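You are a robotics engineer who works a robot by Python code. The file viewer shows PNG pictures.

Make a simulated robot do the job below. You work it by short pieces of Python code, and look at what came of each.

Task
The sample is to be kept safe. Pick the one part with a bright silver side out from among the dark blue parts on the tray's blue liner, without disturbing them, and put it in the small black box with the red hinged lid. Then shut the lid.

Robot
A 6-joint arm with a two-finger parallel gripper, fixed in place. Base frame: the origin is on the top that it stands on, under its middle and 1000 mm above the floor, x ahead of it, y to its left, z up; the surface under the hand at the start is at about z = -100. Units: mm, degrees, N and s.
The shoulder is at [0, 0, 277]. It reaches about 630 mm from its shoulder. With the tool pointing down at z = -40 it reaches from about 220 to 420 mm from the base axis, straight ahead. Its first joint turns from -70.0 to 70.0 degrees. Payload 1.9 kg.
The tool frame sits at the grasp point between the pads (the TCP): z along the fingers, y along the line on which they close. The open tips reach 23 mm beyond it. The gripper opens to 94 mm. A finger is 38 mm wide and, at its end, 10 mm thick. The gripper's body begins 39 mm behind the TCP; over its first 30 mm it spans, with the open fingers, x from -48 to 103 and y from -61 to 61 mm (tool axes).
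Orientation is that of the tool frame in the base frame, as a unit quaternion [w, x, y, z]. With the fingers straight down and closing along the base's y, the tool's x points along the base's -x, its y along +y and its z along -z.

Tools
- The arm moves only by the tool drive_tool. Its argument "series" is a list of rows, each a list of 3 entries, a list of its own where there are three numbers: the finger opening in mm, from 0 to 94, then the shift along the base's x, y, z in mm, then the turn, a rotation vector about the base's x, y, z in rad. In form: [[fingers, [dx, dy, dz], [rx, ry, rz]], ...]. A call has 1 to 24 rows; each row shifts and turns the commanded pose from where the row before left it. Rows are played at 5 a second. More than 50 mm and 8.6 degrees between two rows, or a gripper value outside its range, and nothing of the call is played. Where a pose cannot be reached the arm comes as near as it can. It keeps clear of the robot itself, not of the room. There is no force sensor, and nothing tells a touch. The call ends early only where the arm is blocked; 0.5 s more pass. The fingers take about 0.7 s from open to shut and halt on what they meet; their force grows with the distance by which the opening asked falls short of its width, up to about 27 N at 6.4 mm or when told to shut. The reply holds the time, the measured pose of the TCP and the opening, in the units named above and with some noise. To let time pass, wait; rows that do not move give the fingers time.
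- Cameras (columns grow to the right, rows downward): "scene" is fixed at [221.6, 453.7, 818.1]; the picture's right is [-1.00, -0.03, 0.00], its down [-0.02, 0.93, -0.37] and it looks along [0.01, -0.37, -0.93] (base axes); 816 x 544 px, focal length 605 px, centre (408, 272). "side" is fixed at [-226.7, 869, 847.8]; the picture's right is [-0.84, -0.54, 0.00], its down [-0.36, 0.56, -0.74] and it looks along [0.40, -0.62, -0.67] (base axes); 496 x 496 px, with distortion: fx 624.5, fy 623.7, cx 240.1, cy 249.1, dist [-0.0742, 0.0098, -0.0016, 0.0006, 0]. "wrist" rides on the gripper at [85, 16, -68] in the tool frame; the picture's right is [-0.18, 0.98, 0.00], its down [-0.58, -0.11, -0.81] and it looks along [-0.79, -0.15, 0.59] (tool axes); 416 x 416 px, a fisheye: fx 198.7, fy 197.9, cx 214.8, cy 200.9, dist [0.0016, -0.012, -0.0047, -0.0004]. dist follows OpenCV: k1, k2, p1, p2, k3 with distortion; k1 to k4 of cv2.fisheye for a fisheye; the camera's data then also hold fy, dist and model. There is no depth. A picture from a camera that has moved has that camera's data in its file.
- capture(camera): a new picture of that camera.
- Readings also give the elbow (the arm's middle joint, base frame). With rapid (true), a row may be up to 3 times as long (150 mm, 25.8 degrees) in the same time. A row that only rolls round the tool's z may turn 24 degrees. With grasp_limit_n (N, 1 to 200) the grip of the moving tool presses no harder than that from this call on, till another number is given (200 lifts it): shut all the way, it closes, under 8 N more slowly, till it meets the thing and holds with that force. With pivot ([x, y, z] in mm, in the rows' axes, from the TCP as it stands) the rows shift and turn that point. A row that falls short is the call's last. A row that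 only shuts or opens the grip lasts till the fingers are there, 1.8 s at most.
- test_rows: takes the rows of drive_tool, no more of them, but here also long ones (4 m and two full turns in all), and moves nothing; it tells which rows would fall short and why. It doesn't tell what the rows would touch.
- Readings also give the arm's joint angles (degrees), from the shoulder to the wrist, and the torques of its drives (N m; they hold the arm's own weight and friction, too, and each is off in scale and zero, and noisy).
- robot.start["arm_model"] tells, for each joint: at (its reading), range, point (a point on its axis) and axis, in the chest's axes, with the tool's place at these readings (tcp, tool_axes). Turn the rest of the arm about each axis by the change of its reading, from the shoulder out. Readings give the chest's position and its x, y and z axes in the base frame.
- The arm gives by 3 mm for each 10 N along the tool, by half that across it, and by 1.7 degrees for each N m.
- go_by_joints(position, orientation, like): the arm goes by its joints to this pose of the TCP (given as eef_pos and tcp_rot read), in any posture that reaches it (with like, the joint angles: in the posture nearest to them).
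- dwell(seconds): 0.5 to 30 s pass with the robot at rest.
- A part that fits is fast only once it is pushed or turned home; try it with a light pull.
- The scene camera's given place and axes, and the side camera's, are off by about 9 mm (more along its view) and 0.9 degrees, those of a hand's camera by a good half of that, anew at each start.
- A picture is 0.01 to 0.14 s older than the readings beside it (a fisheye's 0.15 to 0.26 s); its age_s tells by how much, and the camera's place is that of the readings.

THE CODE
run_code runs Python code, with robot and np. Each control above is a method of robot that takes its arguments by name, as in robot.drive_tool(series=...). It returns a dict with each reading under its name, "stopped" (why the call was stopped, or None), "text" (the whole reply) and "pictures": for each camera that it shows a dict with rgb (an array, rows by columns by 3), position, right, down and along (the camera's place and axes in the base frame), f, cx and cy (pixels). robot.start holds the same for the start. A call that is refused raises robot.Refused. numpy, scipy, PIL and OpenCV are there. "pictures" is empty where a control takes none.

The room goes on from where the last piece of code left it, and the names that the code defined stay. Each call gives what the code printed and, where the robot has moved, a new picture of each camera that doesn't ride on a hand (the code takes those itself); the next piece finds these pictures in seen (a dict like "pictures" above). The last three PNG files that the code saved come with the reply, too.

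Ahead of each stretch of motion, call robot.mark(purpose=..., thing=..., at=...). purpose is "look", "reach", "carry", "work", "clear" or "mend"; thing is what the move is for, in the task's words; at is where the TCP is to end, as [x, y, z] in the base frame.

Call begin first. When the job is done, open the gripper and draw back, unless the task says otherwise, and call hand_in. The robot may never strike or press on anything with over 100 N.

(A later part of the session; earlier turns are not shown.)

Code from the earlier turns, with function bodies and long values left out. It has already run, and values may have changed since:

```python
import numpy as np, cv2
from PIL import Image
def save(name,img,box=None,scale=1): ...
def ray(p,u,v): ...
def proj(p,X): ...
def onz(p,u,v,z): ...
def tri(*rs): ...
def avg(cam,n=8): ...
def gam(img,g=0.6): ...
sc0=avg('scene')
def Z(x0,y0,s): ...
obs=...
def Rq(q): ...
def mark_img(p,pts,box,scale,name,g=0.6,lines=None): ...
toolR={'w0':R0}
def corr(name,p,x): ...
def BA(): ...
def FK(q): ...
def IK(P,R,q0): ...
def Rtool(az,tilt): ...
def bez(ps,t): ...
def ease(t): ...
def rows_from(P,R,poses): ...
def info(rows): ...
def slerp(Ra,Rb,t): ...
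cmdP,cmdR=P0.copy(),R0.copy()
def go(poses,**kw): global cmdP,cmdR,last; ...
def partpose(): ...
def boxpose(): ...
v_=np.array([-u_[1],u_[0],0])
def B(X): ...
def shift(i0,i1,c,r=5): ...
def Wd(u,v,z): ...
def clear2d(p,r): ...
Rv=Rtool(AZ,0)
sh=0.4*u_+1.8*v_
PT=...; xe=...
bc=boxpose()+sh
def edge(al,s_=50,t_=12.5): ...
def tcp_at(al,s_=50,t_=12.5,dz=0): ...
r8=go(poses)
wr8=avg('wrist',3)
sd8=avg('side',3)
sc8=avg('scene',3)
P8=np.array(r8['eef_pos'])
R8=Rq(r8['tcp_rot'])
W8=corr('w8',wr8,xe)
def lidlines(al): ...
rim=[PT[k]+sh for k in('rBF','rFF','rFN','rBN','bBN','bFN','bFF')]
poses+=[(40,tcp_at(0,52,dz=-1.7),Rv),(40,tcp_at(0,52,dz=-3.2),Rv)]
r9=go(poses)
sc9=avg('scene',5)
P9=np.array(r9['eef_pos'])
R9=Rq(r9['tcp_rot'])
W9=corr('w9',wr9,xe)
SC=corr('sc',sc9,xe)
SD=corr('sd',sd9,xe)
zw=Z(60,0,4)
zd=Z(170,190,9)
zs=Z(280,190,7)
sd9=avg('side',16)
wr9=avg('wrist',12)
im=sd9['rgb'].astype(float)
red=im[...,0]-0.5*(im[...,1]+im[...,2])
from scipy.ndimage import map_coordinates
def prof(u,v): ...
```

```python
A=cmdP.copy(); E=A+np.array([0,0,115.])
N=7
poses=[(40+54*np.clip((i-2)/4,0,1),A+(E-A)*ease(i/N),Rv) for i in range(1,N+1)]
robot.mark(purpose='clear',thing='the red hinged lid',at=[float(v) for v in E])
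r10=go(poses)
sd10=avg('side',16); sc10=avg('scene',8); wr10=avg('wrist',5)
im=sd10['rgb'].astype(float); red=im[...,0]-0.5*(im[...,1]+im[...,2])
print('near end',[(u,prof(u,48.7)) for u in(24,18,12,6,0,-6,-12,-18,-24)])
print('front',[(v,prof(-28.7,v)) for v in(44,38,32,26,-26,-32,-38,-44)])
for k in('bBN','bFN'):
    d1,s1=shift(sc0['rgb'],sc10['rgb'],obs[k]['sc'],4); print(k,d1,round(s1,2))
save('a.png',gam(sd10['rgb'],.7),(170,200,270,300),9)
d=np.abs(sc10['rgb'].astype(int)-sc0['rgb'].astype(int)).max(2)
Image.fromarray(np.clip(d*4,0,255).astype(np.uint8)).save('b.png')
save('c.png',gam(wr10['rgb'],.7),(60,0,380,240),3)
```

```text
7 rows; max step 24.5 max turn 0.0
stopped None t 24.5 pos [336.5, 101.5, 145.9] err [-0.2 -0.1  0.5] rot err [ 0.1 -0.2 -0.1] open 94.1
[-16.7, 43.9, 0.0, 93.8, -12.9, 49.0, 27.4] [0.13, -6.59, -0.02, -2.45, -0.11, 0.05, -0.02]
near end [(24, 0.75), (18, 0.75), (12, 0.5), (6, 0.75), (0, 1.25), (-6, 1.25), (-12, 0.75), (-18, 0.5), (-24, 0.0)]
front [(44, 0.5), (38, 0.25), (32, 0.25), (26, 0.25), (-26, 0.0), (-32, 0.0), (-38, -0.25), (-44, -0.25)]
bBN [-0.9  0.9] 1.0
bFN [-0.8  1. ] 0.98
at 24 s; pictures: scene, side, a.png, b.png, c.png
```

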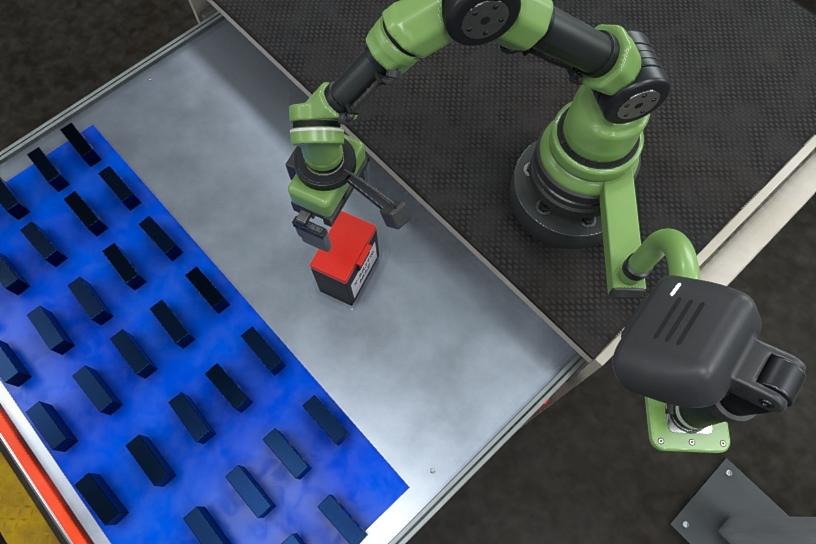

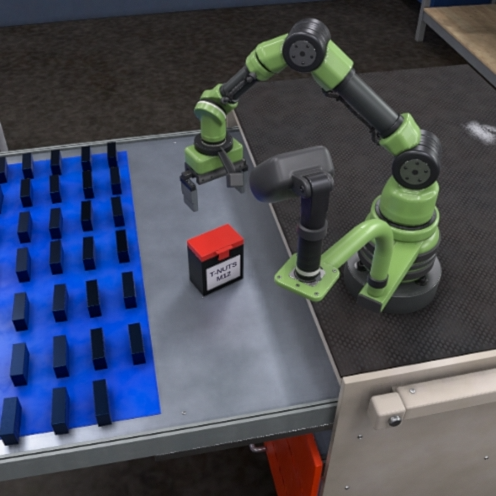

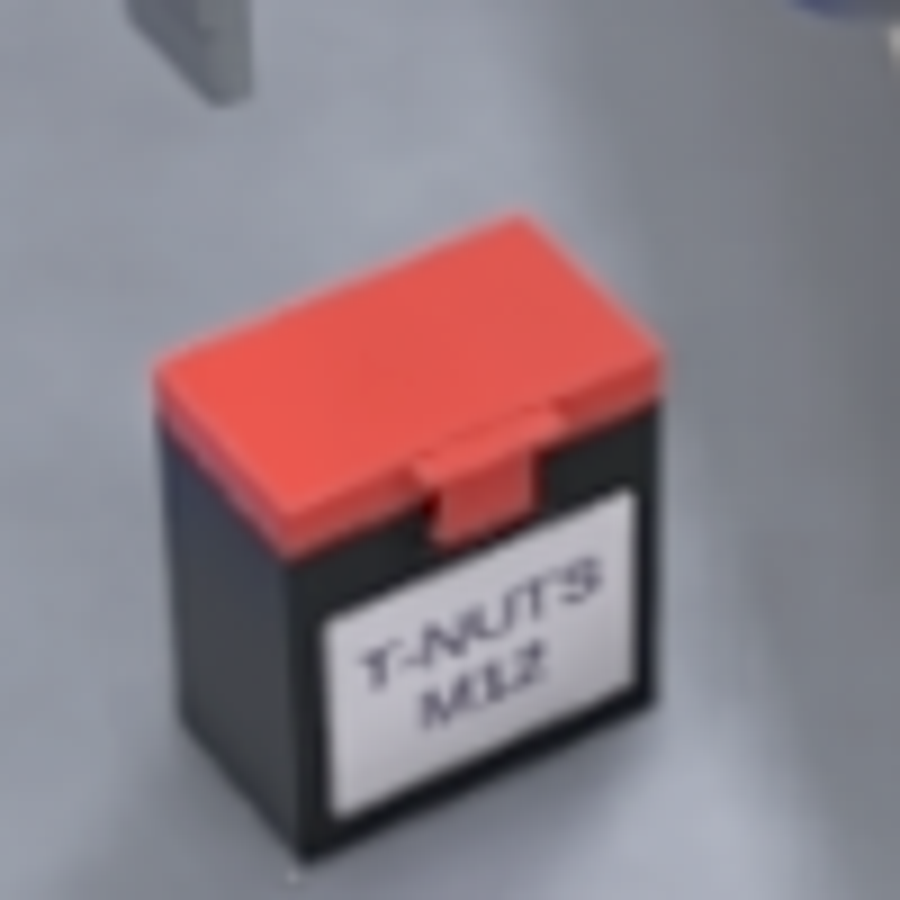

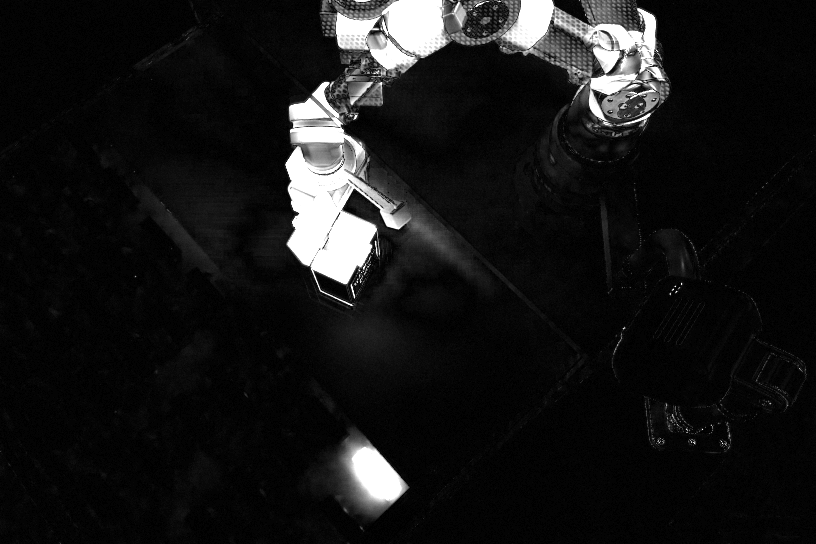

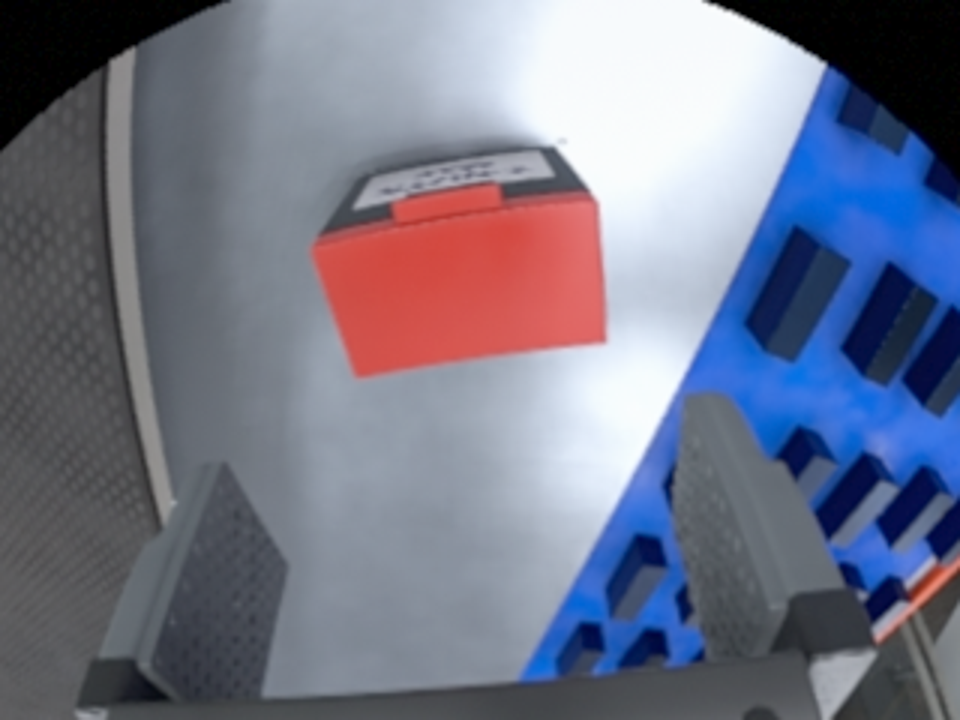

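Request:
hand_in()

```text
Handed in.
```

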